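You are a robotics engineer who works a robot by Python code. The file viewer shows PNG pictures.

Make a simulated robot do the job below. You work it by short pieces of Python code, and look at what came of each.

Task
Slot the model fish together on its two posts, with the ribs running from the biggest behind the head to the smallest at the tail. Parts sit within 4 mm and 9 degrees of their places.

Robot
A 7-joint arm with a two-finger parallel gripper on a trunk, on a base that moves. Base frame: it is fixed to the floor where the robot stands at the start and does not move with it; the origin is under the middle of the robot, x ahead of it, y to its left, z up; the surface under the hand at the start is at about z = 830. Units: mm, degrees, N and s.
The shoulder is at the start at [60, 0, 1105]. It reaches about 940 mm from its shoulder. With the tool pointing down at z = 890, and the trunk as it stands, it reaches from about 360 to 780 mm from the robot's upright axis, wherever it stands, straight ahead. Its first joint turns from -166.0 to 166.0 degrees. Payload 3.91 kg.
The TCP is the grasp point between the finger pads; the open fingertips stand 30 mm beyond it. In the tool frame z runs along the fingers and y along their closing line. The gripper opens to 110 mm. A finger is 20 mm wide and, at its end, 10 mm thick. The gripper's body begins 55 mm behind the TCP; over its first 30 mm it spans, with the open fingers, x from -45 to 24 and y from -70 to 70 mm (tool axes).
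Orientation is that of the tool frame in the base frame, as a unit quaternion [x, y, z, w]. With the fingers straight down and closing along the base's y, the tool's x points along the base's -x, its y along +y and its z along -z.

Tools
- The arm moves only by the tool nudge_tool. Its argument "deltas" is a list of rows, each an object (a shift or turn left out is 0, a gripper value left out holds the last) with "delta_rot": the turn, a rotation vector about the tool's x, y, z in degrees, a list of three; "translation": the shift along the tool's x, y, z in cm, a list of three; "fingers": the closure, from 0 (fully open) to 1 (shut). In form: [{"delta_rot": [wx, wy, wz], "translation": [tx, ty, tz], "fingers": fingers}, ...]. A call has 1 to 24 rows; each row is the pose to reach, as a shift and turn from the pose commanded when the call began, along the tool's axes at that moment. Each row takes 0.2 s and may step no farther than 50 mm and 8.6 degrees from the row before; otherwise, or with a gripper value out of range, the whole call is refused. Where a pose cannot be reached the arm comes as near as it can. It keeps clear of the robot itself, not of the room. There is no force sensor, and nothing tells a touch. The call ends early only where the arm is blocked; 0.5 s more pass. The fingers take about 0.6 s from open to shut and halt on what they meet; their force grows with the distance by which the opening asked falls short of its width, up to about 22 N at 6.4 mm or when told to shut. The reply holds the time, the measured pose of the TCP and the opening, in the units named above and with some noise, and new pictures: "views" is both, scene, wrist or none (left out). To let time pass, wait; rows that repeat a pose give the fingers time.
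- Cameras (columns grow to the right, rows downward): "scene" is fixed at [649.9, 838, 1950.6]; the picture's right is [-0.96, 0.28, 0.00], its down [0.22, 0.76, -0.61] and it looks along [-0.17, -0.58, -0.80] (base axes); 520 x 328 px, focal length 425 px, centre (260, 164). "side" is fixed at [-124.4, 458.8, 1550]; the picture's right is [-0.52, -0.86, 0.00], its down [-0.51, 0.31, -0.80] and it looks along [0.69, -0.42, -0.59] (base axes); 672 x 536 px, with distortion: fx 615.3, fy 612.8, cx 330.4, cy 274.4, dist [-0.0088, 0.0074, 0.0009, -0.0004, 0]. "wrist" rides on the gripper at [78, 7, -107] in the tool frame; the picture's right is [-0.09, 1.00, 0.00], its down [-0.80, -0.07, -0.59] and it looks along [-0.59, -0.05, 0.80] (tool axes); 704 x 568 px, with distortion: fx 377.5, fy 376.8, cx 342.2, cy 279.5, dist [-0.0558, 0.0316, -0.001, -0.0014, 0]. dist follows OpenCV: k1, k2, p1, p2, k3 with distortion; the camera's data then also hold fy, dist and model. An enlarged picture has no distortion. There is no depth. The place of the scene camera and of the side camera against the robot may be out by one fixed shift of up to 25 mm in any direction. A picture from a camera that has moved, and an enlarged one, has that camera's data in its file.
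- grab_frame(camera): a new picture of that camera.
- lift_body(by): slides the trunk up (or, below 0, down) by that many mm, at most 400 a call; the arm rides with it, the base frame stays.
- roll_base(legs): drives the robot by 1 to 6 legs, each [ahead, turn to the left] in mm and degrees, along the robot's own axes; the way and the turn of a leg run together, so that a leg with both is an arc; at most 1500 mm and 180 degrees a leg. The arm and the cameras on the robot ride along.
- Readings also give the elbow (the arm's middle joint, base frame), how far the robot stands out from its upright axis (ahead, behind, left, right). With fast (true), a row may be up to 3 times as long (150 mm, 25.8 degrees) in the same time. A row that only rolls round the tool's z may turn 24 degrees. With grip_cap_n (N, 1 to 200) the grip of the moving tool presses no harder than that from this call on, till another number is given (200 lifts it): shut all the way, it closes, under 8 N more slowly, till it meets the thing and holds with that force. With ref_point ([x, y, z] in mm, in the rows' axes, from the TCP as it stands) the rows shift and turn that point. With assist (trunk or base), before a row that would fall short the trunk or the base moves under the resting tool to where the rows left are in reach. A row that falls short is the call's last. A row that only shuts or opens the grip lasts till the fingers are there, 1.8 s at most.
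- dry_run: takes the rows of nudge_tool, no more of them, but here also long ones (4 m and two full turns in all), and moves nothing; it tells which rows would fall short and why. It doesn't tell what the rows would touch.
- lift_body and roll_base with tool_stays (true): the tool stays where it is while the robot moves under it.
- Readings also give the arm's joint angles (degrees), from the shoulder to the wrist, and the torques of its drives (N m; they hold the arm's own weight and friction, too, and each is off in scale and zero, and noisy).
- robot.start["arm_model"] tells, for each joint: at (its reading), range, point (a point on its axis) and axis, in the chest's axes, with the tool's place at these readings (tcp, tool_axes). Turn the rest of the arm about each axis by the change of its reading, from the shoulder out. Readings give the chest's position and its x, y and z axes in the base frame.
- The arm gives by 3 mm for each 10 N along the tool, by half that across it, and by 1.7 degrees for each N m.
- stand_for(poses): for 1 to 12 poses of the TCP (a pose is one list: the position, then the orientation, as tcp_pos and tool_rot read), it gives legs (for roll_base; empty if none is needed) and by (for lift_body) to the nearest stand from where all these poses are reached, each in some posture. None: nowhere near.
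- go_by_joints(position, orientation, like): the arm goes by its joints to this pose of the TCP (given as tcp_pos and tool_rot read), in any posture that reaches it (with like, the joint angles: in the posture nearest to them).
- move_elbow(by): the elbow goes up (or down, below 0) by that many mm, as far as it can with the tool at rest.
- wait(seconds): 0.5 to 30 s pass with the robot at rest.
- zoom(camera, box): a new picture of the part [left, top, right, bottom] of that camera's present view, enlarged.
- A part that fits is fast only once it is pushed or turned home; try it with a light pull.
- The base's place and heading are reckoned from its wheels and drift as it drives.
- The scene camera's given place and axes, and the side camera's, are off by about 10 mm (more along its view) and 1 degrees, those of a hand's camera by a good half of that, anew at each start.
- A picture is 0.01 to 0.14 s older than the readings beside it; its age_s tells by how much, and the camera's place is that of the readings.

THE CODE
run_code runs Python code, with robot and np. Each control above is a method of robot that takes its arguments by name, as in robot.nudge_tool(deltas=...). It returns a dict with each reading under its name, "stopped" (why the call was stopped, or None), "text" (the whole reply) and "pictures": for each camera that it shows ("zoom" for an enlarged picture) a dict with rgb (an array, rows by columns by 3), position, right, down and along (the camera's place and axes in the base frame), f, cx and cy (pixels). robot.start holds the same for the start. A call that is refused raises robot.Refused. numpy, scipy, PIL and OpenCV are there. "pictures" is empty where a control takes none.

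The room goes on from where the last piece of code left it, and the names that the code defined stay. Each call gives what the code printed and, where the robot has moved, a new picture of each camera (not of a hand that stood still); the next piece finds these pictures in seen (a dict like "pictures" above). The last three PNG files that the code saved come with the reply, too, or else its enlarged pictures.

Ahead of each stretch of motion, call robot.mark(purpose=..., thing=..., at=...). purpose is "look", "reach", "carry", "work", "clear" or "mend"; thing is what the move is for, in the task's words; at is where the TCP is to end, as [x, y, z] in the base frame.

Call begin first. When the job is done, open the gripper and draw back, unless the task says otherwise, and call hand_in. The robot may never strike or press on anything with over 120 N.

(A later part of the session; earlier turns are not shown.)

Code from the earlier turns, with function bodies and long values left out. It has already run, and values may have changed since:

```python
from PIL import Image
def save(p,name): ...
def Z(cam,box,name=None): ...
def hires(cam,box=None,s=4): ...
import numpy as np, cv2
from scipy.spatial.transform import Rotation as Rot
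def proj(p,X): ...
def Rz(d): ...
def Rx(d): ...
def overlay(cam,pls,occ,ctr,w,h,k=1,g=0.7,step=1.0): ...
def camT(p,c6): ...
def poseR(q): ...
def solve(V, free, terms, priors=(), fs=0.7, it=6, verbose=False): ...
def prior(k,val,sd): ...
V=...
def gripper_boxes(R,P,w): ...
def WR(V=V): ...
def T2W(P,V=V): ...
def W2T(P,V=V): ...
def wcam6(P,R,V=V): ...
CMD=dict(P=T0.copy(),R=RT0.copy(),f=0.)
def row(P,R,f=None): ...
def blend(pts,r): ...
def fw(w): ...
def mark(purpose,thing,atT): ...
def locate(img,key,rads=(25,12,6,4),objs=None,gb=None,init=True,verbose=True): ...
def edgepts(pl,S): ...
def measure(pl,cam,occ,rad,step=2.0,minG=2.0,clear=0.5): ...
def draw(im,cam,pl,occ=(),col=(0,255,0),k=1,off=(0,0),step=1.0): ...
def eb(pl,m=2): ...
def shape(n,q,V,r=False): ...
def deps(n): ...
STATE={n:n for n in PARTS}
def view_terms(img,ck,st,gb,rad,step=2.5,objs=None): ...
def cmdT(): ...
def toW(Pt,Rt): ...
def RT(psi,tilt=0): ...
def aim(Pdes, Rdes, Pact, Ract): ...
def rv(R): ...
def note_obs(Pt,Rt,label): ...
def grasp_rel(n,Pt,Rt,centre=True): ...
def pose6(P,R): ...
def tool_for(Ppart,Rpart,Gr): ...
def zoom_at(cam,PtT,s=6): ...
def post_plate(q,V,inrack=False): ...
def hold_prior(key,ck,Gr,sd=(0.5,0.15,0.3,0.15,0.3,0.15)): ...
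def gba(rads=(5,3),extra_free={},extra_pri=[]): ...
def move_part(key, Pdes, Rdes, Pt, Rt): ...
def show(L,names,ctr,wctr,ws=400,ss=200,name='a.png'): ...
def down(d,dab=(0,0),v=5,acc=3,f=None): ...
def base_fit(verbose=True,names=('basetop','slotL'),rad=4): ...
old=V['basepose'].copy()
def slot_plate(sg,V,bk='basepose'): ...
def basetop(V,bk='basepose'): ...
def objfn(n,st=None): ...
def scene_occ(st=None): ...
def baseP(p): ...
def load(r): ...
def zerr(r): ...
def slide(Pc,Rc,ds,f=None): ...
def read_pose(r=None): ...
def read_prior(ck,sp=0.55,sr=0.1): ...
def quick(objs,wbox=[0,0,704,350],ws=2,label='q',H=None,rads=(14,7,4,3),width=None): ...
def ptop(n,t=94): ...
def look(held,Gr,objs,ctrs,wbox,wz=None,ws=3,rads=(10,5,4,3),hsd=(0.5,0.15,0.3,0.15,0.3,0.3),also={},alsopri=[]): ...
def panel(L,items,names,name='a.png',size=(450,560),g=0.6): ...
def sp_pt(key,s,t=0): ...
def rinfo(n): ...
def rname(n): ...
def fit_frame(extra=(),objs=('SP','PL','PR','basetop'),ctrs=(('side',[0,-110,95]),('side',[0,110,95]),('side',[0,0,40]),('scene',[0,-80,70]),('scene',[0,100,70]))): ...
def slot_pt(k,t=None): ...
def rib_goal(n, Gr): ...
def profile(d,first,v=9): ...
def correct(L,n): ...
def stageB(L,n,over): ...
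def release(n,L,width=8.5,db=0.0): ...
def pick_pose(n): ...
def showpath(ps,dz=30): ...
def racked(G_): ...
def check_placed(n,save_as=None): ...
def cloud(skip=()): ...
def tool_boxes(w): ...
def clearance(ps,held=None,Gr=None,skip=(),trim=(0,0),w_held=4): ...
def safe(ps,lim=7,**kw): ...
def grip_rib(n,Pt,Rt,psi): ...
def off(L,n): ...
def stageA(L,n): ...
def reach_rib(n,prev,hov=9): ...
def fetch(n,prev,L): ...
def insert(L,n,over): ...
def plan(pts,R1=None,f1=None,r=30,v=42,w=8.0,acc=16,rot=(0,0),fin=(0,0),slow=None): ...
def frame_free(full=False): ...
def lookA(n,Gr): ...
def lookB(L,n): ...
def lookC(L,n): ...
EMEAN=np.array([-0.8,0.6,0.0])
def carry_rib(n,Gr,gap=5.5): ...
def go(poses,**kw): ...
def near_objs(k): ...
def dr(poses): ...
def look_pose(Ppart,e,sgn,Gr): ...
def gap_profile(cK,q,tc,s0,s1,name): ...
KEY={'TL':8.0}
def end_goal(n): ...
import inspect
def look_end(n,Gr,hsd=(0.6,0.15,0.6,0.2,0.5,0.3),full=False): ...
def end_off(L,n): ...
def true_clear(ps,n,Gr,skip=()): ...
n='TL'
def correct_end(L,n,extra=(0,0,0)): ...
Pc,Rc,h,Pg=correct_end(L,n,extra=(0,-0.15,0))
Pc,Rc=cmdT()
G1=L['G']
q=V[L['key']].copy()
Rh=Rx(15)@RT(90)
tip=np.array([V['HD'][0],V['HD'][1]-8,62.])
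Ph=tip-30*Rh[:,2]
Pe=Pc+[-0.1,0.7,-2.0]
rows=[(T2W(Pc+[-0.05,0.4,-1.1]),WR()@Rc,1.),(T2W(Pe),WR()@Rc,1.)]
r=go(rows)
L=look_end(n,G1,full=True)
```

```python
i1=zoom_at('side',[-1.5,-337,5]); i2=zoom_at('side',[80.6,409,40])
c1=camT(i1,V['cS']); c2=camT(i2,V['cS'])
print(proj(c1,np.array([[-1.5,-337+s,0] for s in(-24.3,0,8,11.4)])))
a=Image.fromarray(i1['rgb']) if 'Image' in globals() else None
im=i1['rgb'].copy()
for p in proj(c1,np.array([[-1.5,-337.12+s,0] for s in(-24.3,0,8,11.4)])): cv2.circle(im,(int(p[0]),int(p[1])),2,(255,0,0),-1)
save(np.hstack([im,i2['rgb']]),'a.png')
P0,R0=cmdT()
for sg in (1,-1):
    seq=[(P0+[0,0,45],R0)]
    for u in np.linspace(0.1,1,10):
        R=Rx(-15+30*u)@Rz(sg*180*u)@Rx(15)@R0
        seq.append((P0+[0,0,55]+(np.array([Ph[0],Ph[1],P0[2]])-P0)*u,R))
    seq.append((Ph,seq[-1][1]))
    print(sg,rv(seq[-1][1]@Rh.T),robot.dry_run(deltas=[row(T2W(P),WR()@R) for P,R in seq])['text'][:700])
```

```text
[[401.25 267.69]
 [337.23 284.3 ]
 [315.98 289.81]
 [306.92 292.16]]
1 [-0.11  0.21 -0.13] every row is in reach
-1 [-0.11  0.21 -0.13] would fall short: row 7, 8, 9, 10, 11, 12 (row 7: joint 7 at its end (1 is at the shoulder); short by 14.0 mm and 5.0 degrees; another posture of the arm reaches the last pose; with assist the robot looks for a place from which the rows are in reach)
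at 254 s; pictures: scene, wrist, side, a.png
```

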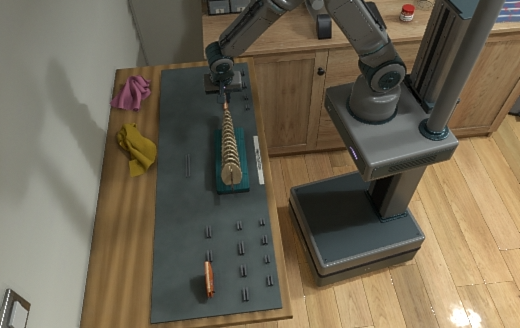

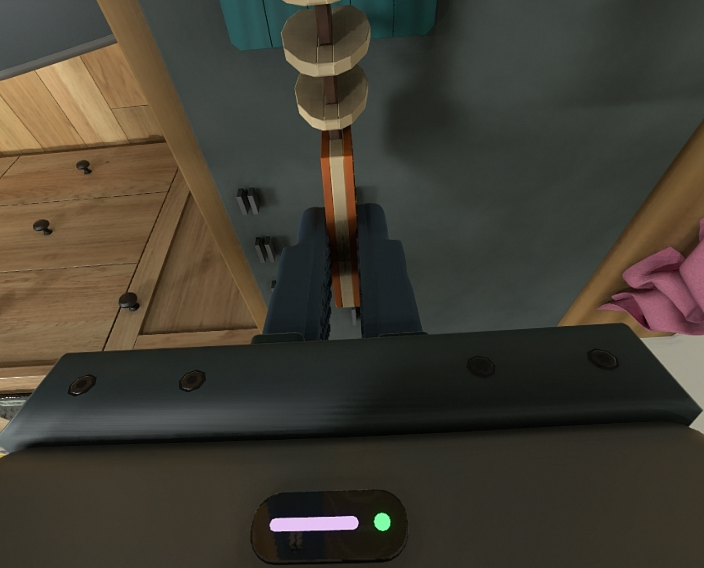

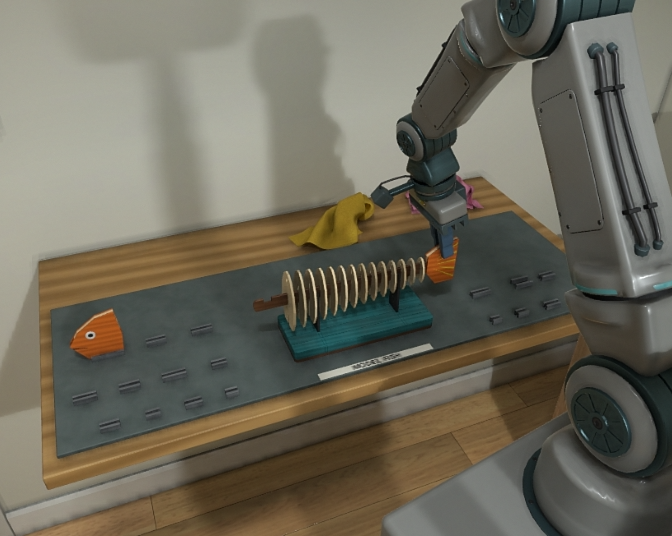

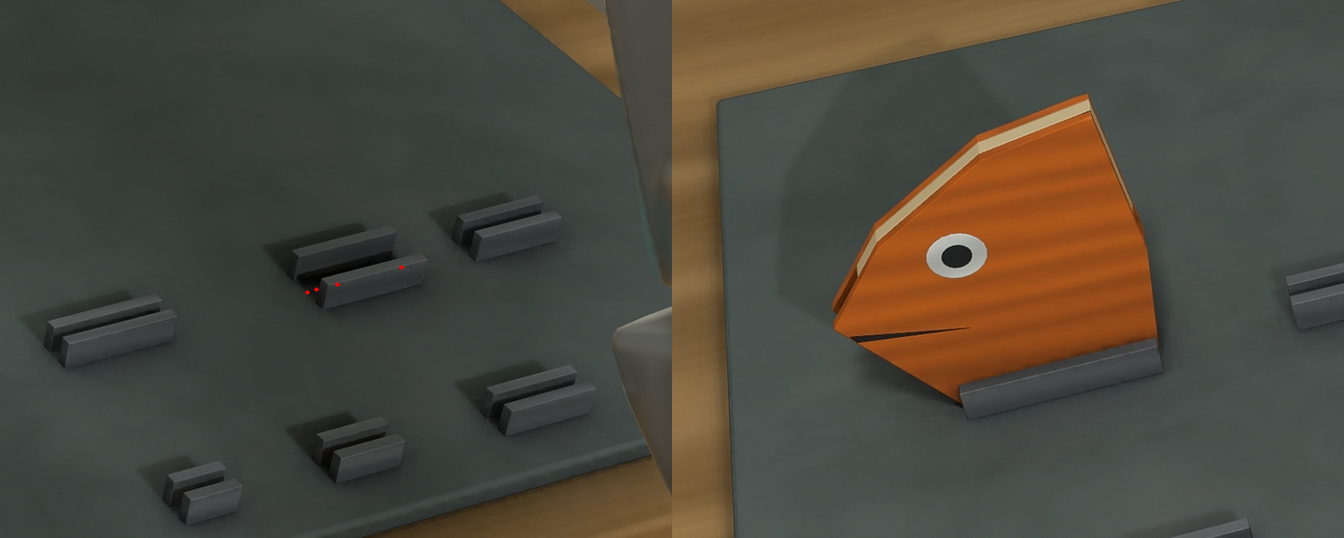

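```python
P0,R0=cmdT()
STATE['TL']='TL@p'
mark('clear','tail',P0+[0,0,45])
r=go([(CMD['P'],CMD['R'],fw(30))])
def check_end(n,width=30,name='a.png'):
    key=n+'@p'; q0=V[key].copy(); c=q0[:3]+[0,0,40]; sg=np.sign(c[1])
    imgs=[(zoom_at('side',c),'cS'),(zoom_at('scene',c),'cC'),(zoom_at('side',[0,-sg*130,100]),'cS'),(zoom_at('side',[0,sg*70,80]),'cS'),(zoom_at('scene',[0,-sg*130,100]),'cC')]
    Pc,Rc=cmdT(); gb=gripper_boxes(Rc,Pc,width); ff=frame_free(True)
    for rad in (9,5,3):
        terms=sum([view_terms(i,kk,STATE,gb,rad,1.2,[n,'SP','basetop','PL','PR']) for i,kk in imgs],[])
        e,sd=solve(V,dict({key:None},**ff['also']),terms,[prior(key,q0,[1,1,2,1,1,2])]+ff['alsopri'],fs=max(.5,rad/5))
    print(n,V[key],'res %.2f'%e); end_off({'key':key},n)
    oc=scene_occ()+gb[:-1]; pls=[objfn(m)[0](V) for m in (n,'SP')]
    save(np.hstack([cv2.resize(overlay(camT(i,V[kk]),pls,oc,c,w_,w_,600/w_,0.7),(600,600)) for (i,kk),w_ in zip(imgs[:2],(520,320))]),name)
check_end('TL')
```

```text
t 254.3 n 1 cmdT [  -1.48 -154.45  146.84] read-cmd [ 1.22 -0.55  0.  ] rot [-0.02  0.12 -0.1 ] w 29.9 chest [0.3, -0.0, 1103.9]
TL [  -1.47 -157.97   59.73   -0.85   -1.18   -0.67] res 0.12
OFF tab [-0.44  0.38  1.75] foot [ 0.36 -0.14  1.85] angles [-0.68 -1.18 -0.67] spine [-1.39  0.19 86.31 -0.17  0.1   0.03]
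at 254 s; pictures: scene, wrist, side, a.png
```

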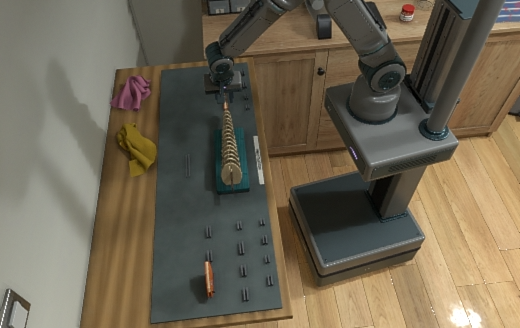

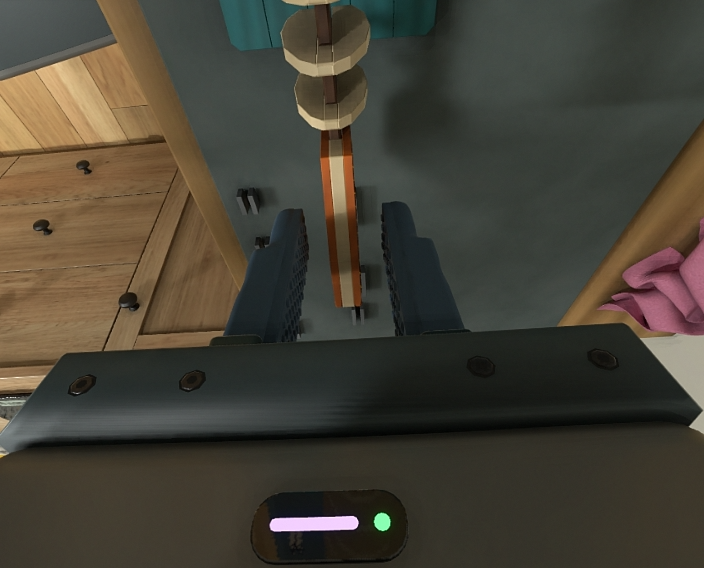

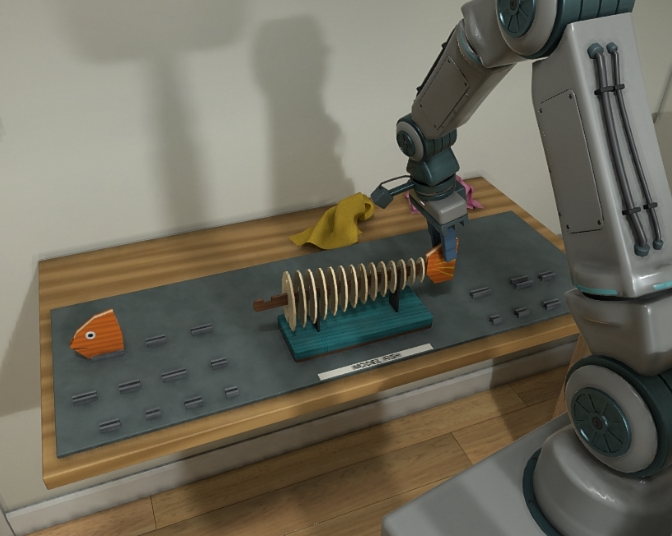

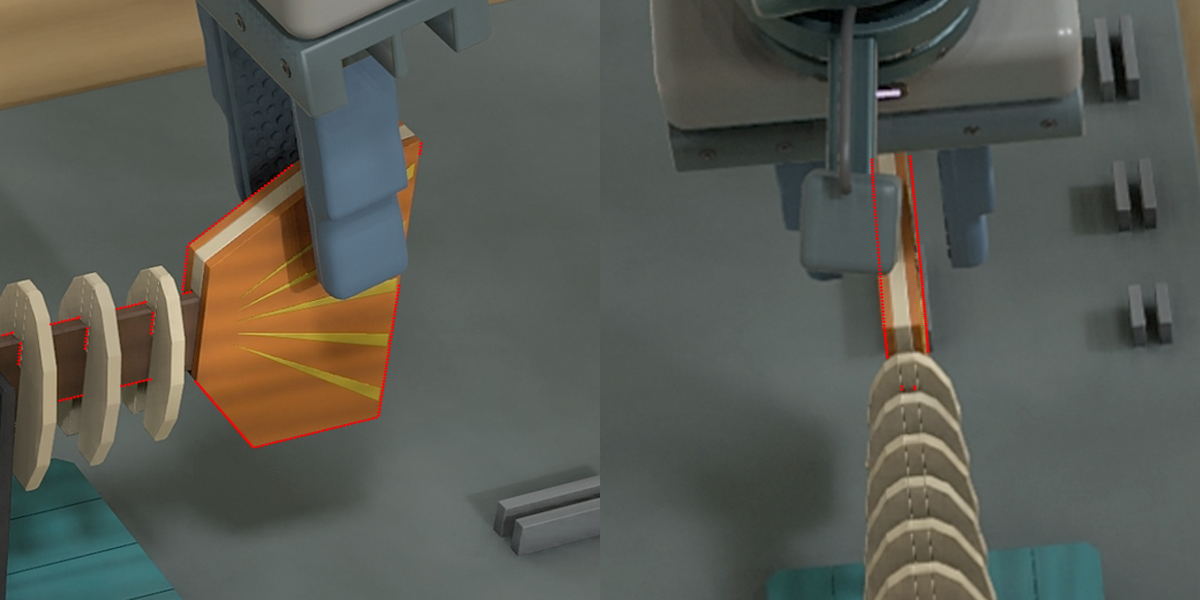

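```python
q=V['TL@p']; R=poseR(q); cpt=q[:3]+R@[0,31,50]
iS=zoom_at('side',cpt); cS_=camT(iS,V['cS'])
u=proj(cS_,cpt[None])[0]; print(u)
def crop(img,u,w,s,g=0.6):
    a=img[int(u[1])-w:int(u[1])+w,int(u[0])-w:int(u[0])+w].astype(np.float32)
    a=cv2.resize(a,None,fx=s,fy=s,interpolation=cv2.INTER_CUBIC); return (255*np.clip(a/255,0,1)**g).astype(np.uint8)
acc=np.mean([zoom_at('side',cpt)['rgb'].astype(np.float32) for _ in range(4)],0)
A=crop(acc,u,50,6)
Pt,Rt,H,ck=quick(['SP','basetop','R1','L1','PR'],wbox=[118,0,586,345],ws=3,width=30)
zw=hires('wrist',[290,90,390,190],6); cw=camT(zw,V[ck]); uw=proj(cw,cpt[None])[0]; print(uw,zw['rgb'].shape)
B=crop(zw['rgb'],uw,150,2)
save(np.hstack([A,B]),'a.png')
```

```text
[341.14 271.95]
q res 0.63 tool [  -1.73 -153.74  147.02] err [-0.26  0.71  0.19] rot err [-0.03  0.03 -0.05]
[321.78 294.34] (600, 704, 3)
at 254 s; pictures: a.png
```

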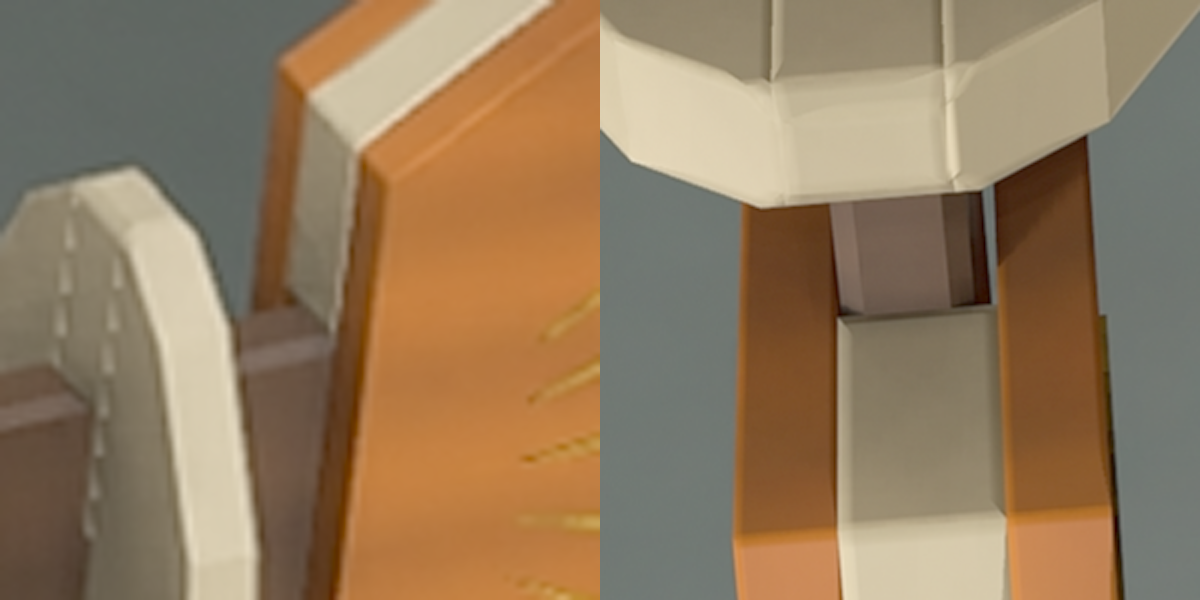

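```python
def draw(img,u0,w,s,c,pts,col):
    p=(proj(c,np.asarray(pts,float))-(np.array([int(u0[0]),int(u0[1])])-w)+0.5)*s-0.5
    for a,b in zip(p[:-1],p[1:]): cv2.line(img,(int(a[0]*8),int(a[1]*8)),(int(b[0]*8),int(b[1]*8)),col,1,cv2.LINE_AA,3)
A=crop(acc,u,30,12); A2=A.copy()
for t,col in((50.7,(255,0,0)),(49.2,(0,255,0)),(60.78,(0,0,255))):
    draw(A2,u,30,12,cS_,[q[:3]+R@[x,30.95,t] for x in(-5.4,5.4)],col)
for x in(-2.4,2.4): draw(A2,u,30,12,cS_,[q[:3]+R@[x,30.95,t] for t in(45,60.78)],(255,255,0))
qs=V['SP@p']; Rs=poseR(qs)
for x,t in((-2,22.3),(2,22.3),(-2,21.5)): draw(A2,u,30,12,cS_,[qs[:3]+Rs@[x,s_,t] for s_ in(-127,-119)],(0,255,255))
save(np.hstack([A,A2]),'a.png')
print(V['spine'],V['thick'],V['tailp'],V['headp'])
print(q[:3]+R@[0,30.95,50.7],sp_pt('SP@p',-127,V['spine'][0]))
```

```text
[ 22.34   8.05   4.82   4.16 174.47 174.38 152.07  13.13 150.01   5.57  18.    71.99] [ 3.62  4.65 10.86] [-24.29   0.    11.4   -0.    30.91  26.7   30.98  60.78  -0.    81.   -24.21  84.81] [-29.92  -0.    19.89  -0.    46.19  38.48  30.05  61.7    0.    82.74 -29.04  88.73 -34.07  40.9 ]
[  -2.04 -126.42  110.05] [  -1.73 -126.82  108.59]
at 254 s; pictures: a.png
```

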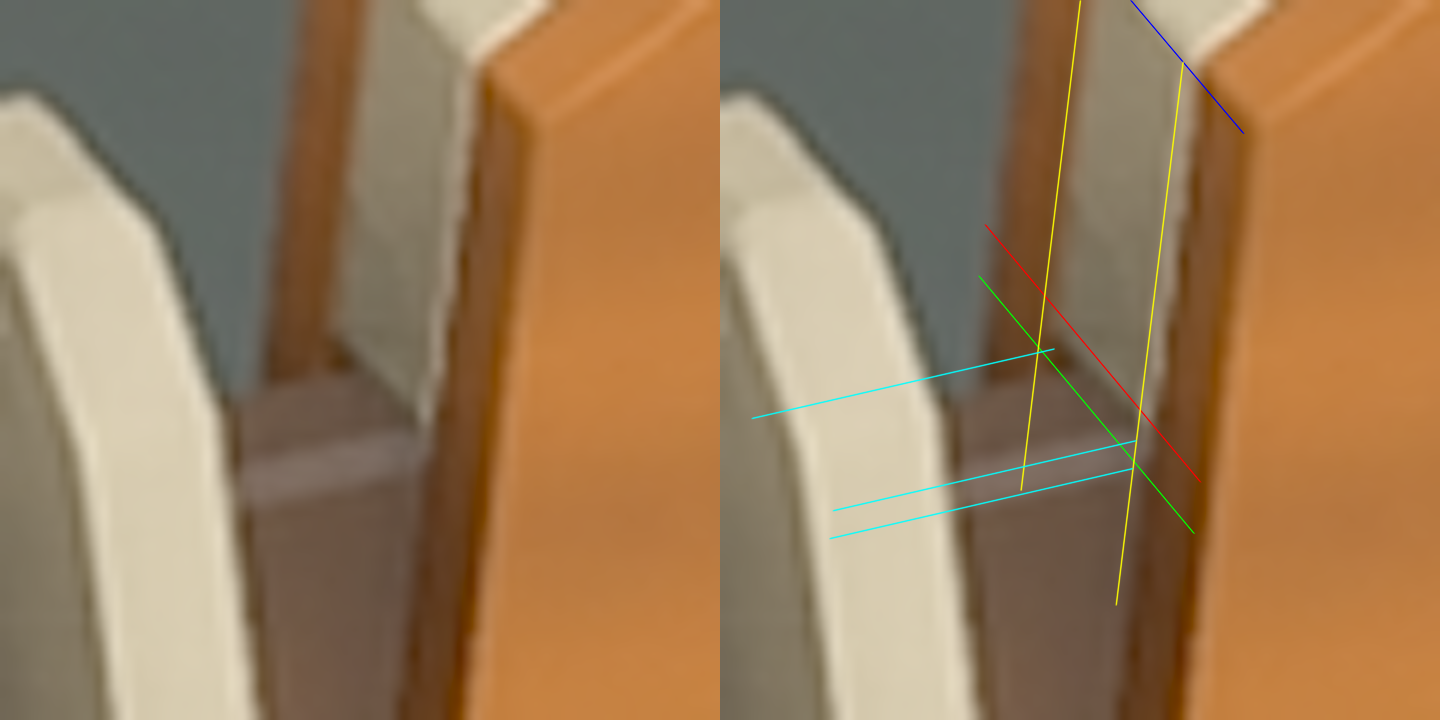

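```python
def check_end3(n,width=30,wz=None):
    key=n+'@p'; q0=V[key].copy(); c=q0[:3]+[0,0,40]; sg=np.sign(c[1])
    objs=['SP','basetop','PL','PR']+(['R1','L1'] if n=='TL' else ['B'])
    Pt,Rt,H,ck=quick(objs,wbox=[118,0,586,345],ws=3,width=width)
    imgs=[(H,ck),(zoom_at('side',c),'cS'),(zoom_at('scene',c),'cC'),(zoom_at('side',[0,-sg*130,100]),'cS'),(zoom_at('side',[0,sg*90,80]),'cS')]
    gb=gripper_boxes(Rt,Pt,width); ff=frame_free(True); rp=read_prior(ck,0.3,0.05)
    for rad in (9,5,4,3):
        terms=sum([view_terms(i,kk,STATE,gb[:-1] if kk==ck else gb,rad,1.5,objs+[n]) for i,kk in imgs],[])
        e,sd=solve(V,dict({key:None,ck:None},**ff['also']),terms,[rp,prior(key,q0,[1,1,2,1,1,2])]+ff['alsopri'],fs=max(.5,rad/5))
    print(n,V[key],'res %.2f'%e); end_off({'key':key},n); return ck
ck=check_end3('TL')
q=V['TL@p']; R=poseR(q); cw=camT(zw,V[ck])
B=crop(zw['rgb'],uw,130,2.5); 
for t,col in((50.7,(255,0,0)),(49.2,(0,255,0)),(60.78,(0,0,255))):
    draw(B,uw,130,2.5,cw,[q[:3]+R@[x,30.95,t] for x in(-5.4,5.4)],col)
A2=crop(acc,u,30,650/60)
for t,col in((50.7,(255,0,0)),(49.2,(0,255,0)),(60.78,(0,0,255))):
    draw(A2,u,30,650/60,cS_,[q[:3]+R@[x,30.95,t] for x in(-5.4,5.4)],col)
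qs=V['SP@p']; Rs=poseR(qs)
for x,t in((-1.8,22.34),(1.8,22.34)): draw(A2,u,30,650/60,cS_,[qs[:3]+Rs@[x,s_,t] for s_ in(-127,-119)],(0,255,255))
save(np.hstack([A2,B]),'a.png')
```

```text
q res 0.68 tool [  -1.73 -153.75  147.02] err [-0.25  0.7   0.18] rot err [-0.03  0.03 -0.05]
TL [  -1.82 -157.89   59.12   -0.25    0.01    0.02] res 0.18
OFF tab [ 0.39 -0.2   0.96] foot [ 0.37 -0.18  0.96] angles [-0.06  0.01  0.02] spine [-1.69  0.3  86.56 -0.19  0.1   0.01]
at 254 s; pictures: a.png
```

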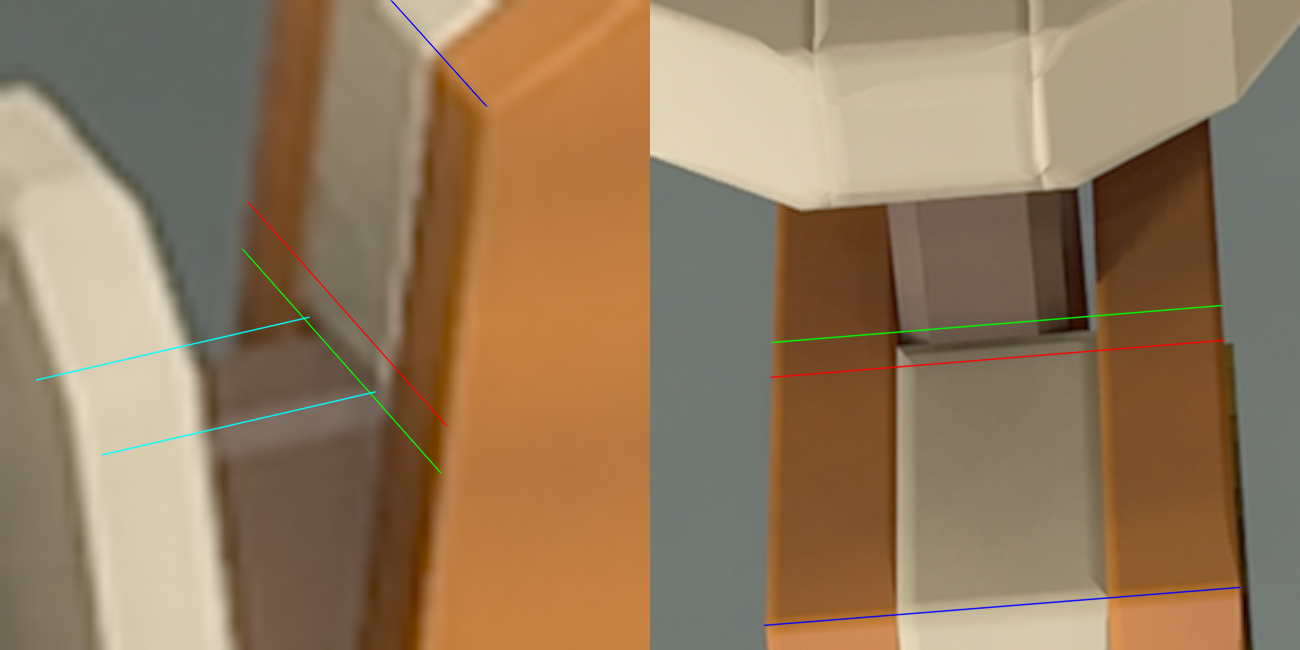

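```python
CEIL={'TL':49.8,'HD':49.8}; KD=6.5
P0,R0=cmdT()
Rh=Rz(V['HD'][3])@Rx(15)@RT(90); tip=np.array([V['HD'][0],V['HD'][1]-8,62.]); Ph=tip-30*Rh[:,2]-EMEAN
Phov=Ph-Rh[:,2]*42
R1=Rz(-1.5)@Rh
print('turn',rv(R1@R0.T))
for (w_,v_) in ((8.3,45),):
    ps=plan([T2W(P0+[0,0,56]),T2W([Phov[0]-10,300,P0[2]+56]),T2W(Phov)],WR()@R1,r=[(30,40),(90,60)],rot=(14,3),acc=16,w=w_,v=v_)
    print(len(ps))
    for P,R,f in ps: print(W2T(P).round(1),np.round(rv(WR().T@R@R0.T),1))
    print(clearance(ps,trim=(0,0)))
```

```text
turn [ -0.32  -0.16 178.57]
25
[  -1.5 -154.5  156.3] [0. 0. 0.]
[  -1.3 -153.6  180.9] [-0.  -0.   3.4]
[   2.9 -127.   202. ] [-0.  -0.  10.9]
[  8.1 -95.  202.8] [-0.  -0.  19.1]
[ 12.6 -66.6 202.8] [-0.  -0.  27.2]
[ 16.8 -40.7 202.8] [-0.1 -0.  35.3]
[ 20.7 -16.3 202.8] [-0.1 -0.  43.4]
[ 24.4   7.  202.8] [-0.1 -0.  51.6]
[ 28.   29.5 202.8] [-0.1 -0.1 59.7]
[ 31.5  51.4 202.8] [-0.1 -0.1 67.8]
[ 35.   72.8 202.8] [-0.1 -0.1 75.9]
[ 38.4  94.1 202.8] [-0.2 -0.1 84.1]
[ 41.8 115.3 202.8] [-0.2 -0.1 92.2]
[ 45.2 136.5 202.8] [ -0.2  -0.1 100.3]
[ 48.6 158.  202.8] [ -0.2  -0.1 108.4]
[ 52.1 179.7 202.8] [ -0.2  -0.1 116.6]
[ 55.7 202.  202.8] [ -0.2  -0.1 124.7]
[ 59.4 225.  202.6] [ -0.2  -0.1 132.8]
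[ 63.1 249.  200.8] [ -0.3  -0.1 140.9]
[ 67.  274.1 196.8] [ -0.3  -0.1 149.1]
[ 70.9 300.7 189.2] [ -0.3  -0.1 157.2]
[ 74.8 328.5 175.7] [ -0.3  -0.1 165.3]
[ 78.3 356.1 153.9] [ -0.3  -0.2 173.1]
[ 80.6 374.6 137.7] [ -0.3  -0.2 177.6]
[ 81.4 381.7 131.5] [ -0.3  -0.2 178.6]
{'bod': (63.5, 'TL', (-1, -154, 148)), 'cam': (79.3, 'L4', (-1, -154, 148)), 'tip': (8.6, 'TL', (-1, -154, 168)), 'fin': (9.2, 'TL', (-1, -154, 148))}
at 254 s; pictures: none, as the robot has not moved
```

```python
R1=Rz(-4)@Rh
ps=plan([T2W(P0+[0,0,56]),T2W([Phov[0]-10,300,P0[2]+56]),T2W(Phov)],WR()@R1,r=[(30,40),(90,60)],rot=(14,3),acc=16,w=8.45,v=45)
print(len(ps)); assert len(ps)<=24
safe(ps,7)
mark('reach','head',Ph)
r=go(ps); print(r['stopped'],r['joint angles'])
Pt,Rt,H,ck=quick(['HD'],wbox=[118,0,586,345],ws=3,width=30)
oc=scene_occ()+gripper_boxes(Rt,Pt,30)[:-1]
save(overlay(camT(H,V[ck]),[objfn('HD')[0](V)],oc,V['HD'][:3]+[0,0,50],900,800,0.9,0.7),'a.png')
```

```text
24
   clearance {'bod': (63.5, 'TL', (-1, -154, 148)), 'cam': (79.4, 'L4', (-1, -154, 148)), 'tip': (8.6, 'TL', (-1, -153, 169)), 'fin': (9.2, 'TL', (-1, -154, 148))}
t 259.6 n 24 cmdT [ 81.42 381.7  131.55] read-cmd [ 1.18  0.32 -0.91] rot [-0.19  0.1  -0.03] w 29.9 chest [0.8, 0.1, 1104.6]
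None [-11.1, 66.5, 43.0, 50.4, -31.4, 62.3, -35.3]
q res 0.05 tool [ 81.26 382.7  131.17] err [-0.16  1.   -0.38] rot err [-0.18  0.1  -0.04]
Traceback (most recent call last):
  File "code83", line 9, in <module>
    save(overlay(camT(H,V[ck]),[objfn('HD')[0](V)],oc,V['HD'][:3]+[0,0,50],900,800,0.9,0.7),'a.png')
         ~~~~~~~^^^^^^^^^^^^^^^^^^^^^^^^^^^^^^^^^^^^^^^^^^^^^^^^^^^^^^^^^^^^^^^^^^^^^^^^^^^
  File "code11", line 39, in overlay
    for pl in pls: draw(im,cam,pl,occ,(255,0,0),k,np.array([x0,y0]),step)
                   ~~~~^^^^^^^^^^^^^^^^^^^^^^^^^^^^^^^^^^^^^^^^^^^^^^^^^^
TypeError: draw() takes 7 positional arguments but 8 were given
at 260 s; pictures: scene, wrist, side, 1148_zoom.png, 1149_zoom.png, 1150_zoom.png
```

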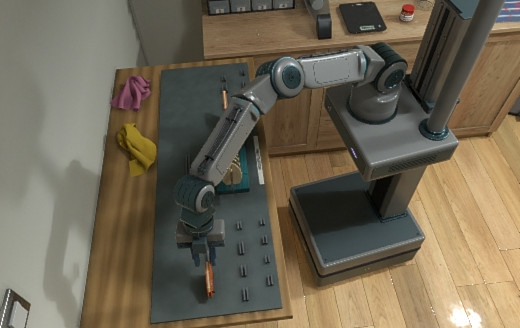

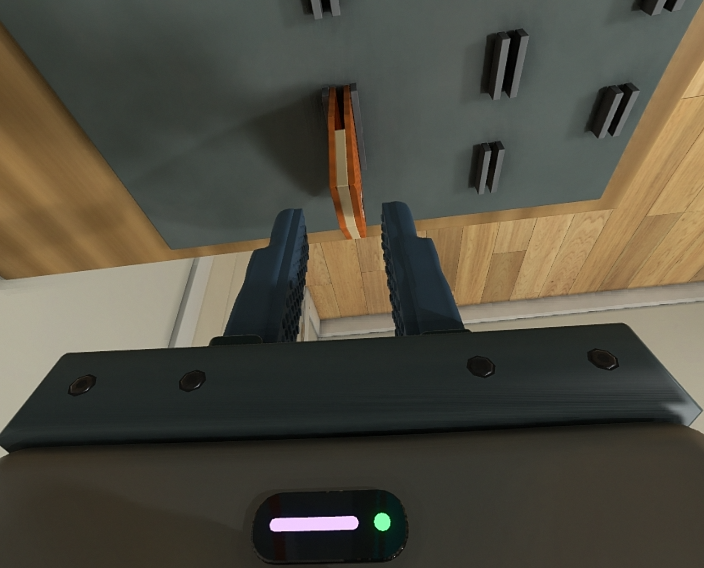

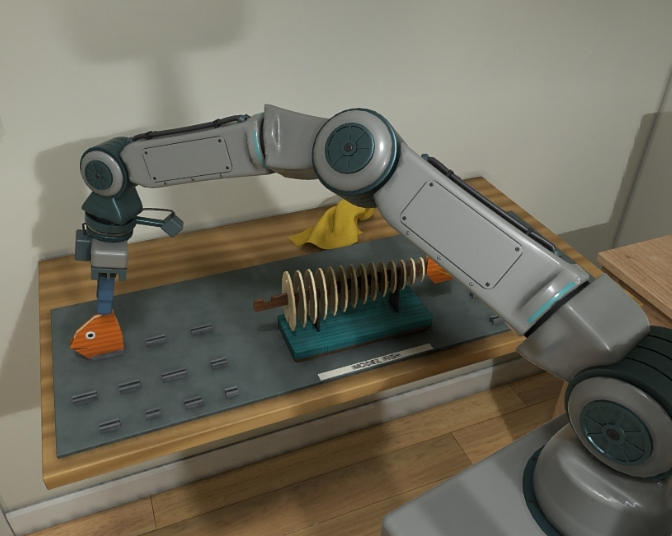

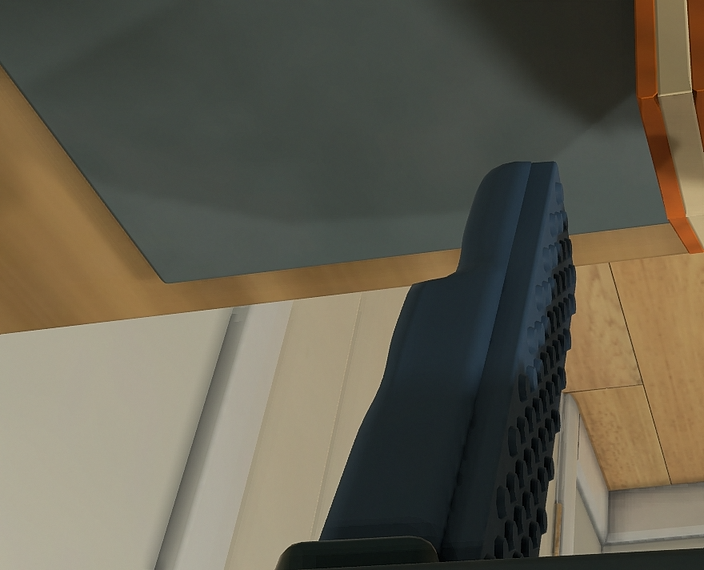

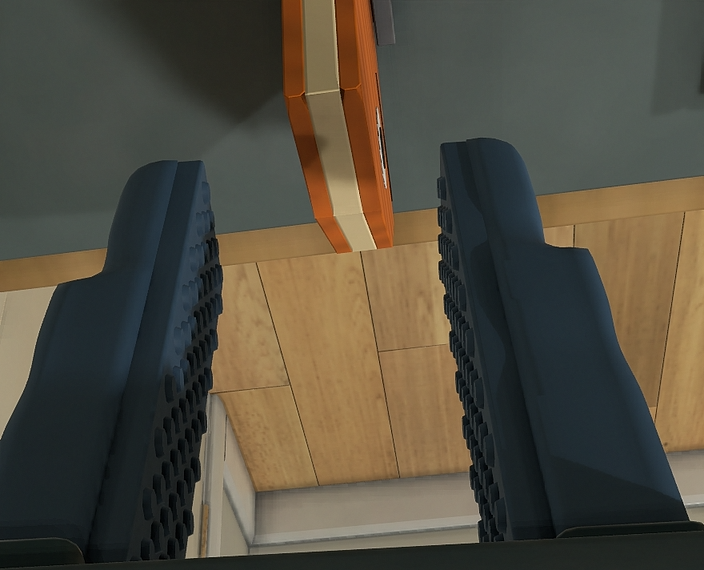

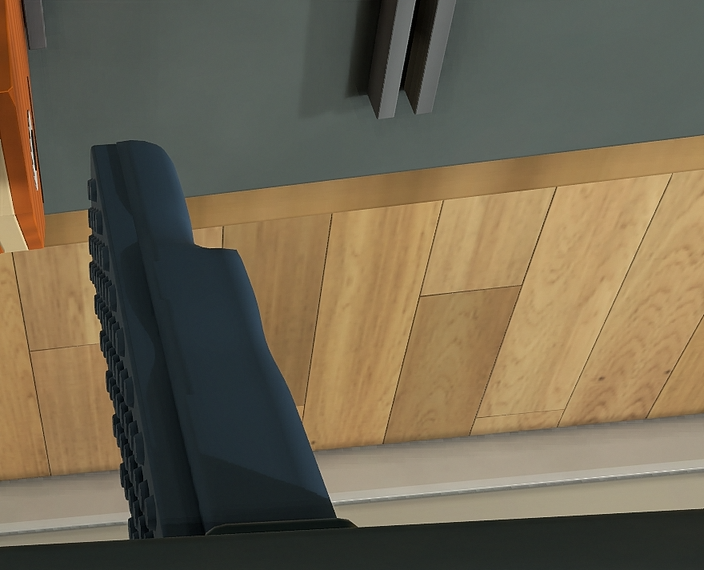

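```python
import linecache,ast
draw_pts=draw; crop_px=crop
found={}
for i in range(1,90):
    ls=linecache.getlines('code%d'%i)
    if not ls: continue
    src=''.join(ls)
    try: tree=ast.parse(src)
    except Exception as e: continue
    for nd in tree.body:
        if isinstance(nd,ast.FunctionDef) and nd.name in('draw','crop','check_end','true_clear','correct_end'): found.setdefault(nd.name,[]).append((i,ast.get_source_segment(src,nd)))
print({k:[x[0] for x in v] for k,v in found.items()})
old=[s for i,s in found['draw'] if i<78][-1]; print(old); exec(old)
if len(found['crop'])>1: print(found['crop'][-2][1]); exec(found['crop'][-2][1])
save(overlay(camT(H,V[ck]),[objfn('HD')[0](V)],oc,V['HD'][:3]+[0,0,50],900,800,0.9,0.7),'a.png')
print(Pt,Rt,Ph,Rh)
```

```text
{'crop': [9, 79], 'true_clear': [71], 'correct_end': [73], 'check_end': [78], 'draw': [80]}
Traceback (most recent call last):
  File "code84", line 13, in <module>
    old=[s for i,s in found['draw'] if i<78][-1]; print(old); exec(old)
        ~~~~~~~~~~~~~~~~~~~~~~~~~~~~~~~~~~~~^^^^
IndexError: list index out of range
at 260 s; pictures: none, as the robot has not moved
```

```python
exec(found['crop'][0][1])
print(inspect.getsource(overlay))
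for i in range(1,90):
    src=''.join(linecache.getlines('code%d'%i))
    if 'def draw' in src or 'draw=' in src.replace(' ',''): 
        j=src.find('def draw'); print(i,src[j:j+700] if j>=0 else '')
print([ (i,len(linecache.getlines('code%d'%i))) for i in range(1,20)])
```

```text
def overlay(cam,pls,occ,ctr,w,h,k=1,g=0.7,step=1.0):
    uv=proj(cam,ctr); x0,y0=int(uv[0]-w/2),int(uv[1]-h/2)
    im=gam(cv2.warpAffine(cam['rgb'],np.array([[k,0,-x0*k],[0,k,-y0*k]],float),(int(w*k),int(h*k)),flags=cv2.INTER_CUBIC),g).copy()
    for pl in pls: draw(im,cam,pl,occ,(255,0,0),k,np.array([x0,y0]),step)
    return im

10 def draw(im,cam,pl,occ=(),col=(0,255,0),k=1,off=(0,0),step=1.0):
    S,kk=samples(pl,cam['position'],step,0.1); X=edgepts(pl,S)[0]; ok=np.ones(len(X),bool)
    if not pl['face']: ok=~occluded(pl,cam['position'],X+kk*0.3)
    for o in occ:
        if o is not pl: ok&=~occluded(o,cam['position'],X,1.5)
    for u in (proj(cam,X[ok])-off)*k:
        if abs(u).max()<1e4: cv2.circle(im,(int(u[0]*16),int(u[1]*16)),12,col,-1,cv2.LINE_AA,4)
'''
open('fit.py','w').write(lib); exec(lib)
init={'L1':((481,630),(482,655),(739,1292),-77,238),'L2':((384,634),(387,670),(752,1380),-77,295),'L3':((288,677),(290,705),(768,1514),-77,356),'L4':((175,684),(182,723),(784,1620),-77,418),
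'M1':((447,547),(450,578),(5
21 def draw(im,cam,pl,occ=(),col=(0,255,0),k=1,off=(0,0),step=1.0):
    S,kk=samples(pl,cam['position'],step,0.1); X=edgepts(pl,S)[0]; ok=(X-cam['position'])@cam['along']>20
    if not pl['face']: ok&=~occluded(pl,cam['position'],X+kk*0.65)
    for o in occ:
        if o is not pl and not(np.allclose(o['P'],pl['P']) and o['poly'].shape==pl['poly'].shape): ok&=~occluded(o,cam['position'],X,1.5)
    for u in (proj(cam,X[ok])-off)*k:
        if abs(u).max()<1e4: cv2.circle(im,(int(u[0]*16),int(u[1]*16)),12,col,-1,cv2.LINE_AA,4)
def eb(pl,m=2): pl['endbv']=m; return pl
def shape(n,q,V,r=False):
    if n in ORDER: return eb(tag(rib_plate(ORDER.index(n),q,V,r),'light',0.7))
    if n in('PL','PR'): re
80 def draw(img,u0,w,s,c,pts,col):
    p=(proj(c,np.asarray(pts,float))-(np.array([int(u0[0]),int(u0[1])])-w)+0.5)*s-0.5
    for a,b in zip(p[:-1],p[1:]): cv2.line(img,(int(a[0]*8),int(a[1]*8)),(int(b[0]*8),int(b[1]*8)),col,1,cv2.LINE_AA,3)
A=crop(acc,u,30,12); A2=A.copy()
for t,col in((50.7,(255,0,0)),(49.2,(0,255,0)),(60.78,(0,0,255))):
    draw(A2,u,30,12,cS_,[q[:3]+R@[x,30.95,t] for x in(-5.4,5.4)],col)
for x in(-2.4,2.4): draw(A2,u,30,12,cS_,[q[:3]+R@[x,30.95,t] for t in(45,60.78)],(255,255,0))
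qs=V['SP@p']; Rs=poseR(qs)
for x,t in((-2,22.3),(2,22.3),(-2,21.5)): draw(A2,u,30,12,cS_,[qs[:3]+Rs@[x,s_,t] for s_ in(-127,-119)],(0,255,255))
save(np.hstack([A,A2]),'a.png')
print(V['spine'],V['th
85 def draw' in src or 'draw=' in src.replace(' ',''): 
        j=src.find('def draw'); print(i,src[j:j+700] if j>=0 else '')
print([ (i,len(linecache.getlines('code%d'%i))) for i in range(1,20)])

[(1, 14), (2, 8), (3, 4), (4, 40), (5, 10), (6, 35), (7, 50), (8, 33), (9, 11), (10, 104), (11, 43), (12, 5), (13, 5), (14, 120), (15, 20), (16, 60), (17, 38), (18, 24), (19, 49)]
at 260 s; pictures: none, as the robot has not moved
```

```python
src=''.join(linecache.getlines('code21')); j=src.find('def draw'); exec(src[j:src.find('def eb(',j)])
save(overlay(camT(H,V[ck]),[objfn('HD')[0](V)],oc,V['HD'][:3]+[0,0,50],700,700,1,0.7),'a.png')
print(Pt,Ph)
n='HD'; KEY['HD']=-9.
Pgr=tip-30*Rh[:,2]
Grh=grasp_rel('HD',Pgr,Rh); print(Grh)
Pg,Rg=end_goal('HD'); Ps,Rd=tool_for(Pg,Rg,Grh); print(Pg,Ps)
print('side cam',V['cS'][:3],'scene',V['cC'][:3])
for e_ in (-20,-26,-32):
  for Pp in ([40,290,150],[20,260,190],[0,260,170]):
    (Pl,Rl),pit=look_pose(np.array(Pp,float),e_,-1,Grh)
    print(e_,Pp,Pl.round(),'pitch %.0f'%pit,'tool z',Rl[:,2].round(2),'turn %.0f'%np.linalg.norm(rv(Rl@Rh.T)),dr([(Pgr+[0,0,60],Rh),(Pl,Rl),(Ps+[0,0,60],Rd),(Ps,Rd)]))
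```

```text
[ 81.26 382.7  131.17] [ 81.43 392.57  90.98]
(array([ 8.32,  0.  , 91.96]), array([[ 0.  , -0.97, -0.26],
       [-1.  ,  0.  ,  0.  ],
       [ 0.  ,  0.26, -0.97]]))
[ -1.11 161.36  59.13] [ -1.16 145.6  150.1 ]
side cam [-730.77  337.29  706.72] scene [ -30.54  849.75 1097.64]
-20 [40, 290, 150] [ 69. 288. 189.] pitch 56 tool z [-0.65  0.04 -0.76] turn 105 would fall short: row 2, 3 (row 2: the arm is stretched; short by 74.0 mm and 70.0 degrees; another posture of the arm reaches the last pose; with ass
-20 [20, 260, 190] [ 48. 257. 230.] pitch 54 tool z [-0.63  0.06 -0.77] turn 107 would fall short: row 2 (row 2: the arm is stretched; short by 68.0 mm and 46.0 degrees; another posture of the arm reaches the last pose; with assist
-20 [0, 260, 170] [ 29. 257. 209.] pitch 56 tool z [-0.65  0.07 -0.75] turn 108 every row is in reach
-26 [40, 290, 150] [ 73. 288. 186.] pitch 62 tool z [-0.73  0.04 -0.68] turn 108 would fall short: row 2, 3 (row 2: the arm is stretched; short by 82.0 mm and 80.0 degrees; another posture of the arm reaches the last pose; with ass
-26 [20, 260, 190] [ 52. 257. 226.] pitch 60 tool z [-0.71  0.07 -0.7 ] turn 109 would fall short: row 2, 3 (row 2: the arm is stretched; short by 96.0 mm and 67.0 degrees; another posture of the arm reaches the last pose; with ass
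-26 [0, 260, 170] [ 33. 256. 205.] pitch 62 tool z [-0.73  0.08 -0.68] turn 110 would fall short: row 2, 3 (row 2: the arm is stretched; short by 82.0 mm and 60.0 degrees; another posture of the arm reaches the last pose; with ass
-32 [40, 290, 150] [ 77. 288. 182.] pitch 68 tool z [-0.79  0.05 -0.6 ] turn 111 would fall short: row 2, 3 (row 2: the arm is stretched; short by 84.0 mm and 86.0 degrees; another posture of the arm reaches the last pose; with ass
-32 [20, 260, 190] [ 56. 256. 223.] pitch 66 tool z [-0.78  0.08 -0.62] turn 112 would fall short: row 2, 3 (row 2: the arm is stretched; short by 107.0 mm and 78.0 degrees; another posture of the arm reaches the last pose; with as
-32 [0, 260, 170] [ 37. 256. 202.] pitch 68 tool z [-0.8   0.08 -0.6 ] turn 113 would fall short: row 2, 3 (row 2: the arm is stretched; short by 98.0 mm and 73.0 degrees; another posture of the arm reaches the last pose; with ass
at 260 s; pictures: scene, wrist, side, a.png
```

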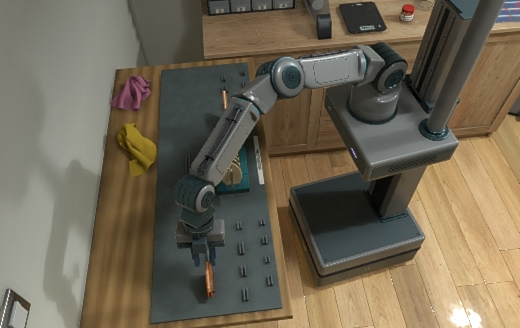

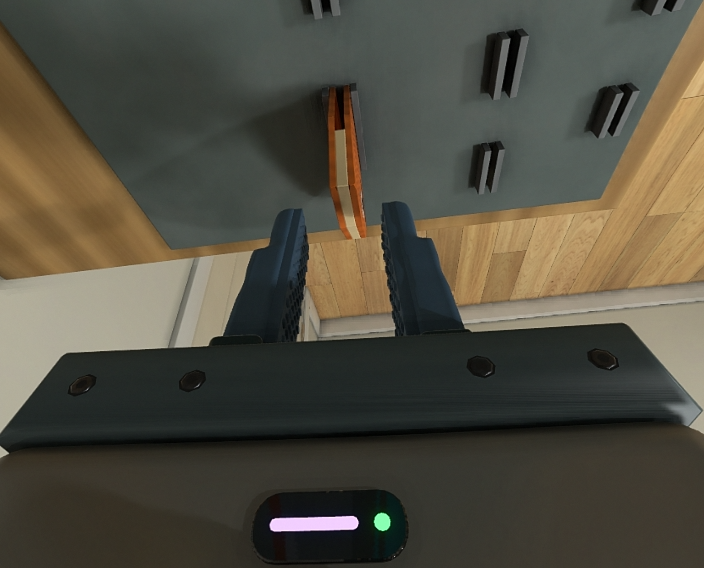

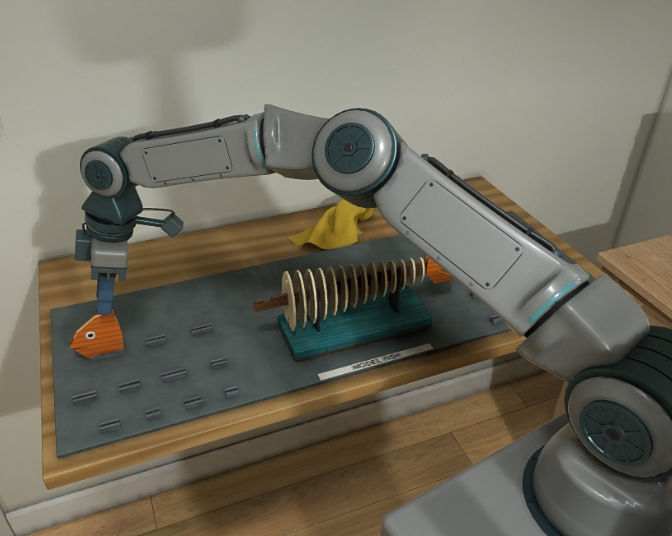

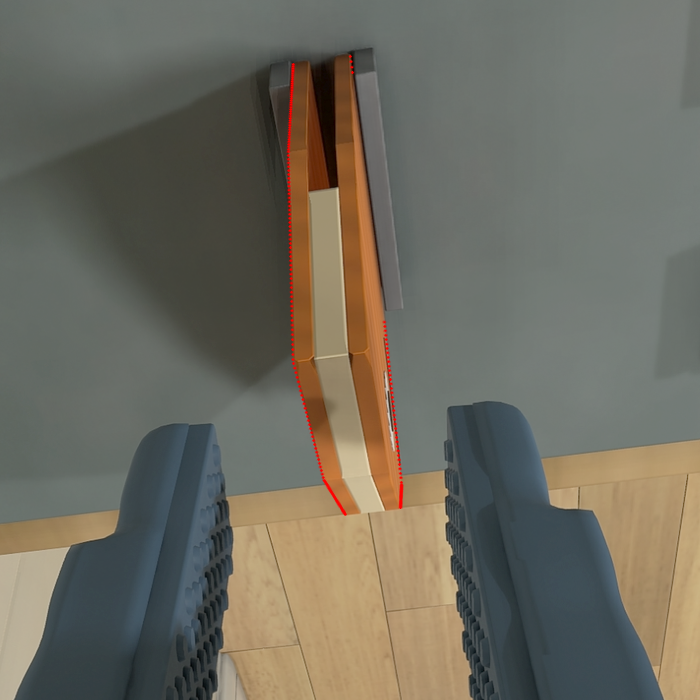

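```python
def look_pose2(Pp,e_,roll,Gr,sgn=-1):
    Pp=np.array(Pp,float); (Pl,Rl),pit=look_pose(Pp,e_,sgn,Gr); d=V['cS'][:3]-Pp; d/=np.linalg.norm(d); D=Rot.from_rotvec(d*np.radians(roll)).as_matrix()
    return Pp+D@(Pl-Pp),D@Rl
for roll in (0,-20,20):
  for Pp in ([-30,250,130],[-60,260,130],[-90,260,130]):
    Pl,Rl=look_pose2(Pp,-24,roll,Grh)
    print(roll,Pp,Pl.round(),'tool z',Rl[:,2].round(2),'turn %.0f'%np.linalg.norm(rv(Rl@Rh.T)),dr([(Pgr+[0,0,40],Rh),(Pl,Rl),(Ps+[0,0,60],Rd),(Ps,Rd)])[:90])
```

```text
0 [-30, 250, 130] [  4. 246. 165.] tool z [-0.74  0.09 -0.67] turn 111 every row is in reach
0 [-60, 260, 130] [-26. 256. 164.] tool z [-0.76  0.09 -0.65] turn 111 every row is in reach
0 [-90, 260, 130] [-55. 256. 163.] tool z [-0.77  0.09 -0.63] turn 112 every row is in reach
-20 [-30, 250, 130] [ -0. 230. 163.] tool z [-0.66  0.42 -0.62] turn 115 every row is in reach
-20 [-60, 260, 130] [-29. 240. 162.] tool z [-0.68  0.42 -0.6 ] turn 115 every row is in reach
-20 [-90, 260, 130] [-59. 240. 161.] tool z [-0.69  0.42 -0.59] turn 116 every row is in reach
20 [-30, 250, 130] [  4. 262. 163.] tool z [-0.74 -0.25 -0.62] turn 110 would fall short: row 2, 3 (row 2: the arm is stretched; short by 78.0 mm and 57.0 degrees
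20 [-60, 260, 130] [-26. 273. 162.] tool z [-0.76 -0.25 -0.6 ] turn 110 would fall short: row 2, 3 (row 2: joint 6 at its end (1 is at the shoulder); short by 62.
20 [-90, 260, 130] [-55. 272. 161.] tool z [-0.77 -0.25 -0.59] turn 111 would fall short: row 2 (row 2: joint 6 at its end (1 is at the shoulder); short by 38.0 m
at 260 s; pictures: scene, wrist, side
```

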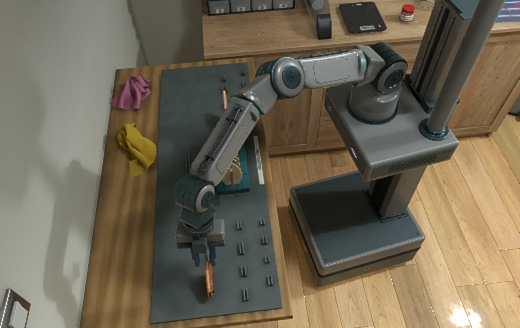

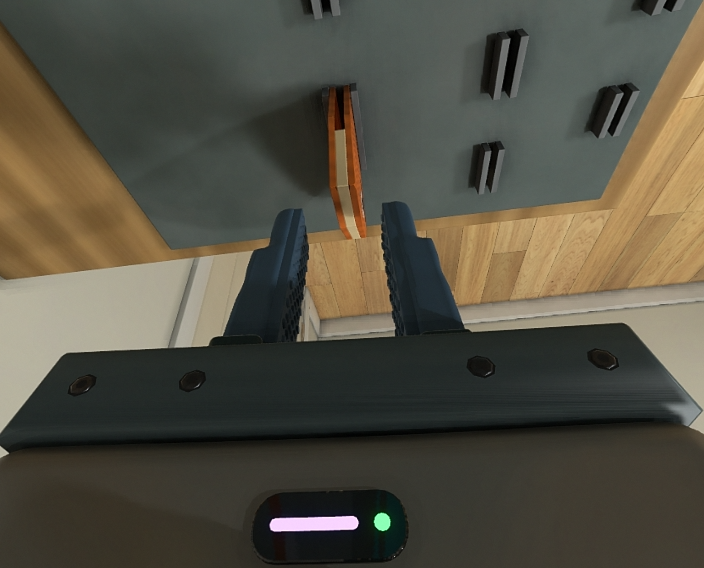

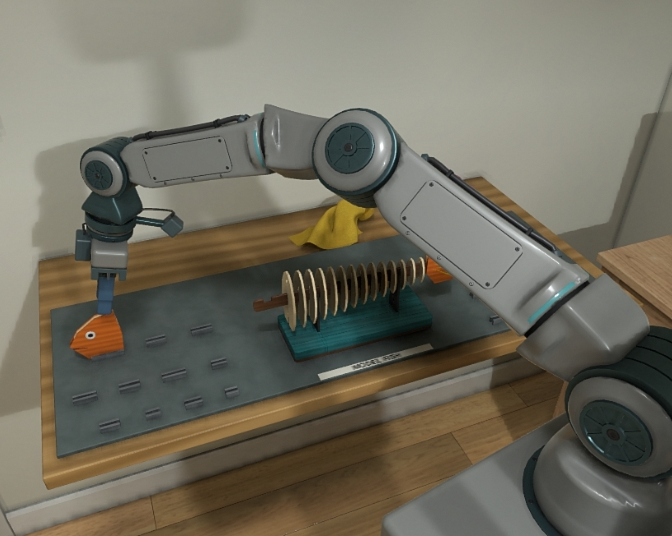

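```python
e_=np.array([-0.45,0.8,0]); Pcg=Pgr-e_
ps=plan([T2W(Pcg)],WR()@Rh,rot=(0,20),acc=10)
print(len(ps)); safe(ps,4)
mark('reach','head',Pcg)
r=go(ps)
Pt,Rt,H,ck=quick(['HD'],wbox=[118,0,586,345],ws=3,width=30)
print('head in tool',grasp_rel('HD',Pt,Rt,centre=False))
qh=V['HD']; print('pad centre off the head plane',((Pt+Rt@[0,0,18])-qh[:3])@poseR(qh)[:,0])
oc=scene_occ()+gripper_boxes(Rt,Pt,30)[:-1]
save(overlay(camT(H,V[ck]),[objfn('HD')[0](V)],oc,V['HD'][:3]+[0,0,60],800,800,0.8,0.7),'a.png')
```

```text
4
   clearance {'bod': (53.9, 'HD', (81, 392, 90)), 'cam': (105.2, 'HD', (81, 392, 90)), 'tip': (8.8, 'HD', (81, 386, 115)), 'fin': (9.0, 'HD', (81, 390, 98))}
t 260.8 n 4 cmdT [ 81.08 392.37  90.98] read-cmd [ 0.48 -0.28  0.36] rot [-0.08  0.09 -0.16] w 29.9 chest [0.9, 0.2, 1104.6]
q res 0.12 tool [ 81.11 393.03  92.17] err [0.03 0.65 1.19] rot err [-0.07  0.12 -0.19]
head in tool (array([ 8.37,  0.35, 93.16]), array([[-0.  , -0.97, -0.26],
       [-1.  ,  0.  ,  0.  ],
       [-0.  ,  0.26, -0.97]]))
pad centre off the head plane 0.48936642819863807
at 261 s; pictures: scene, wrist, side, a.png
```

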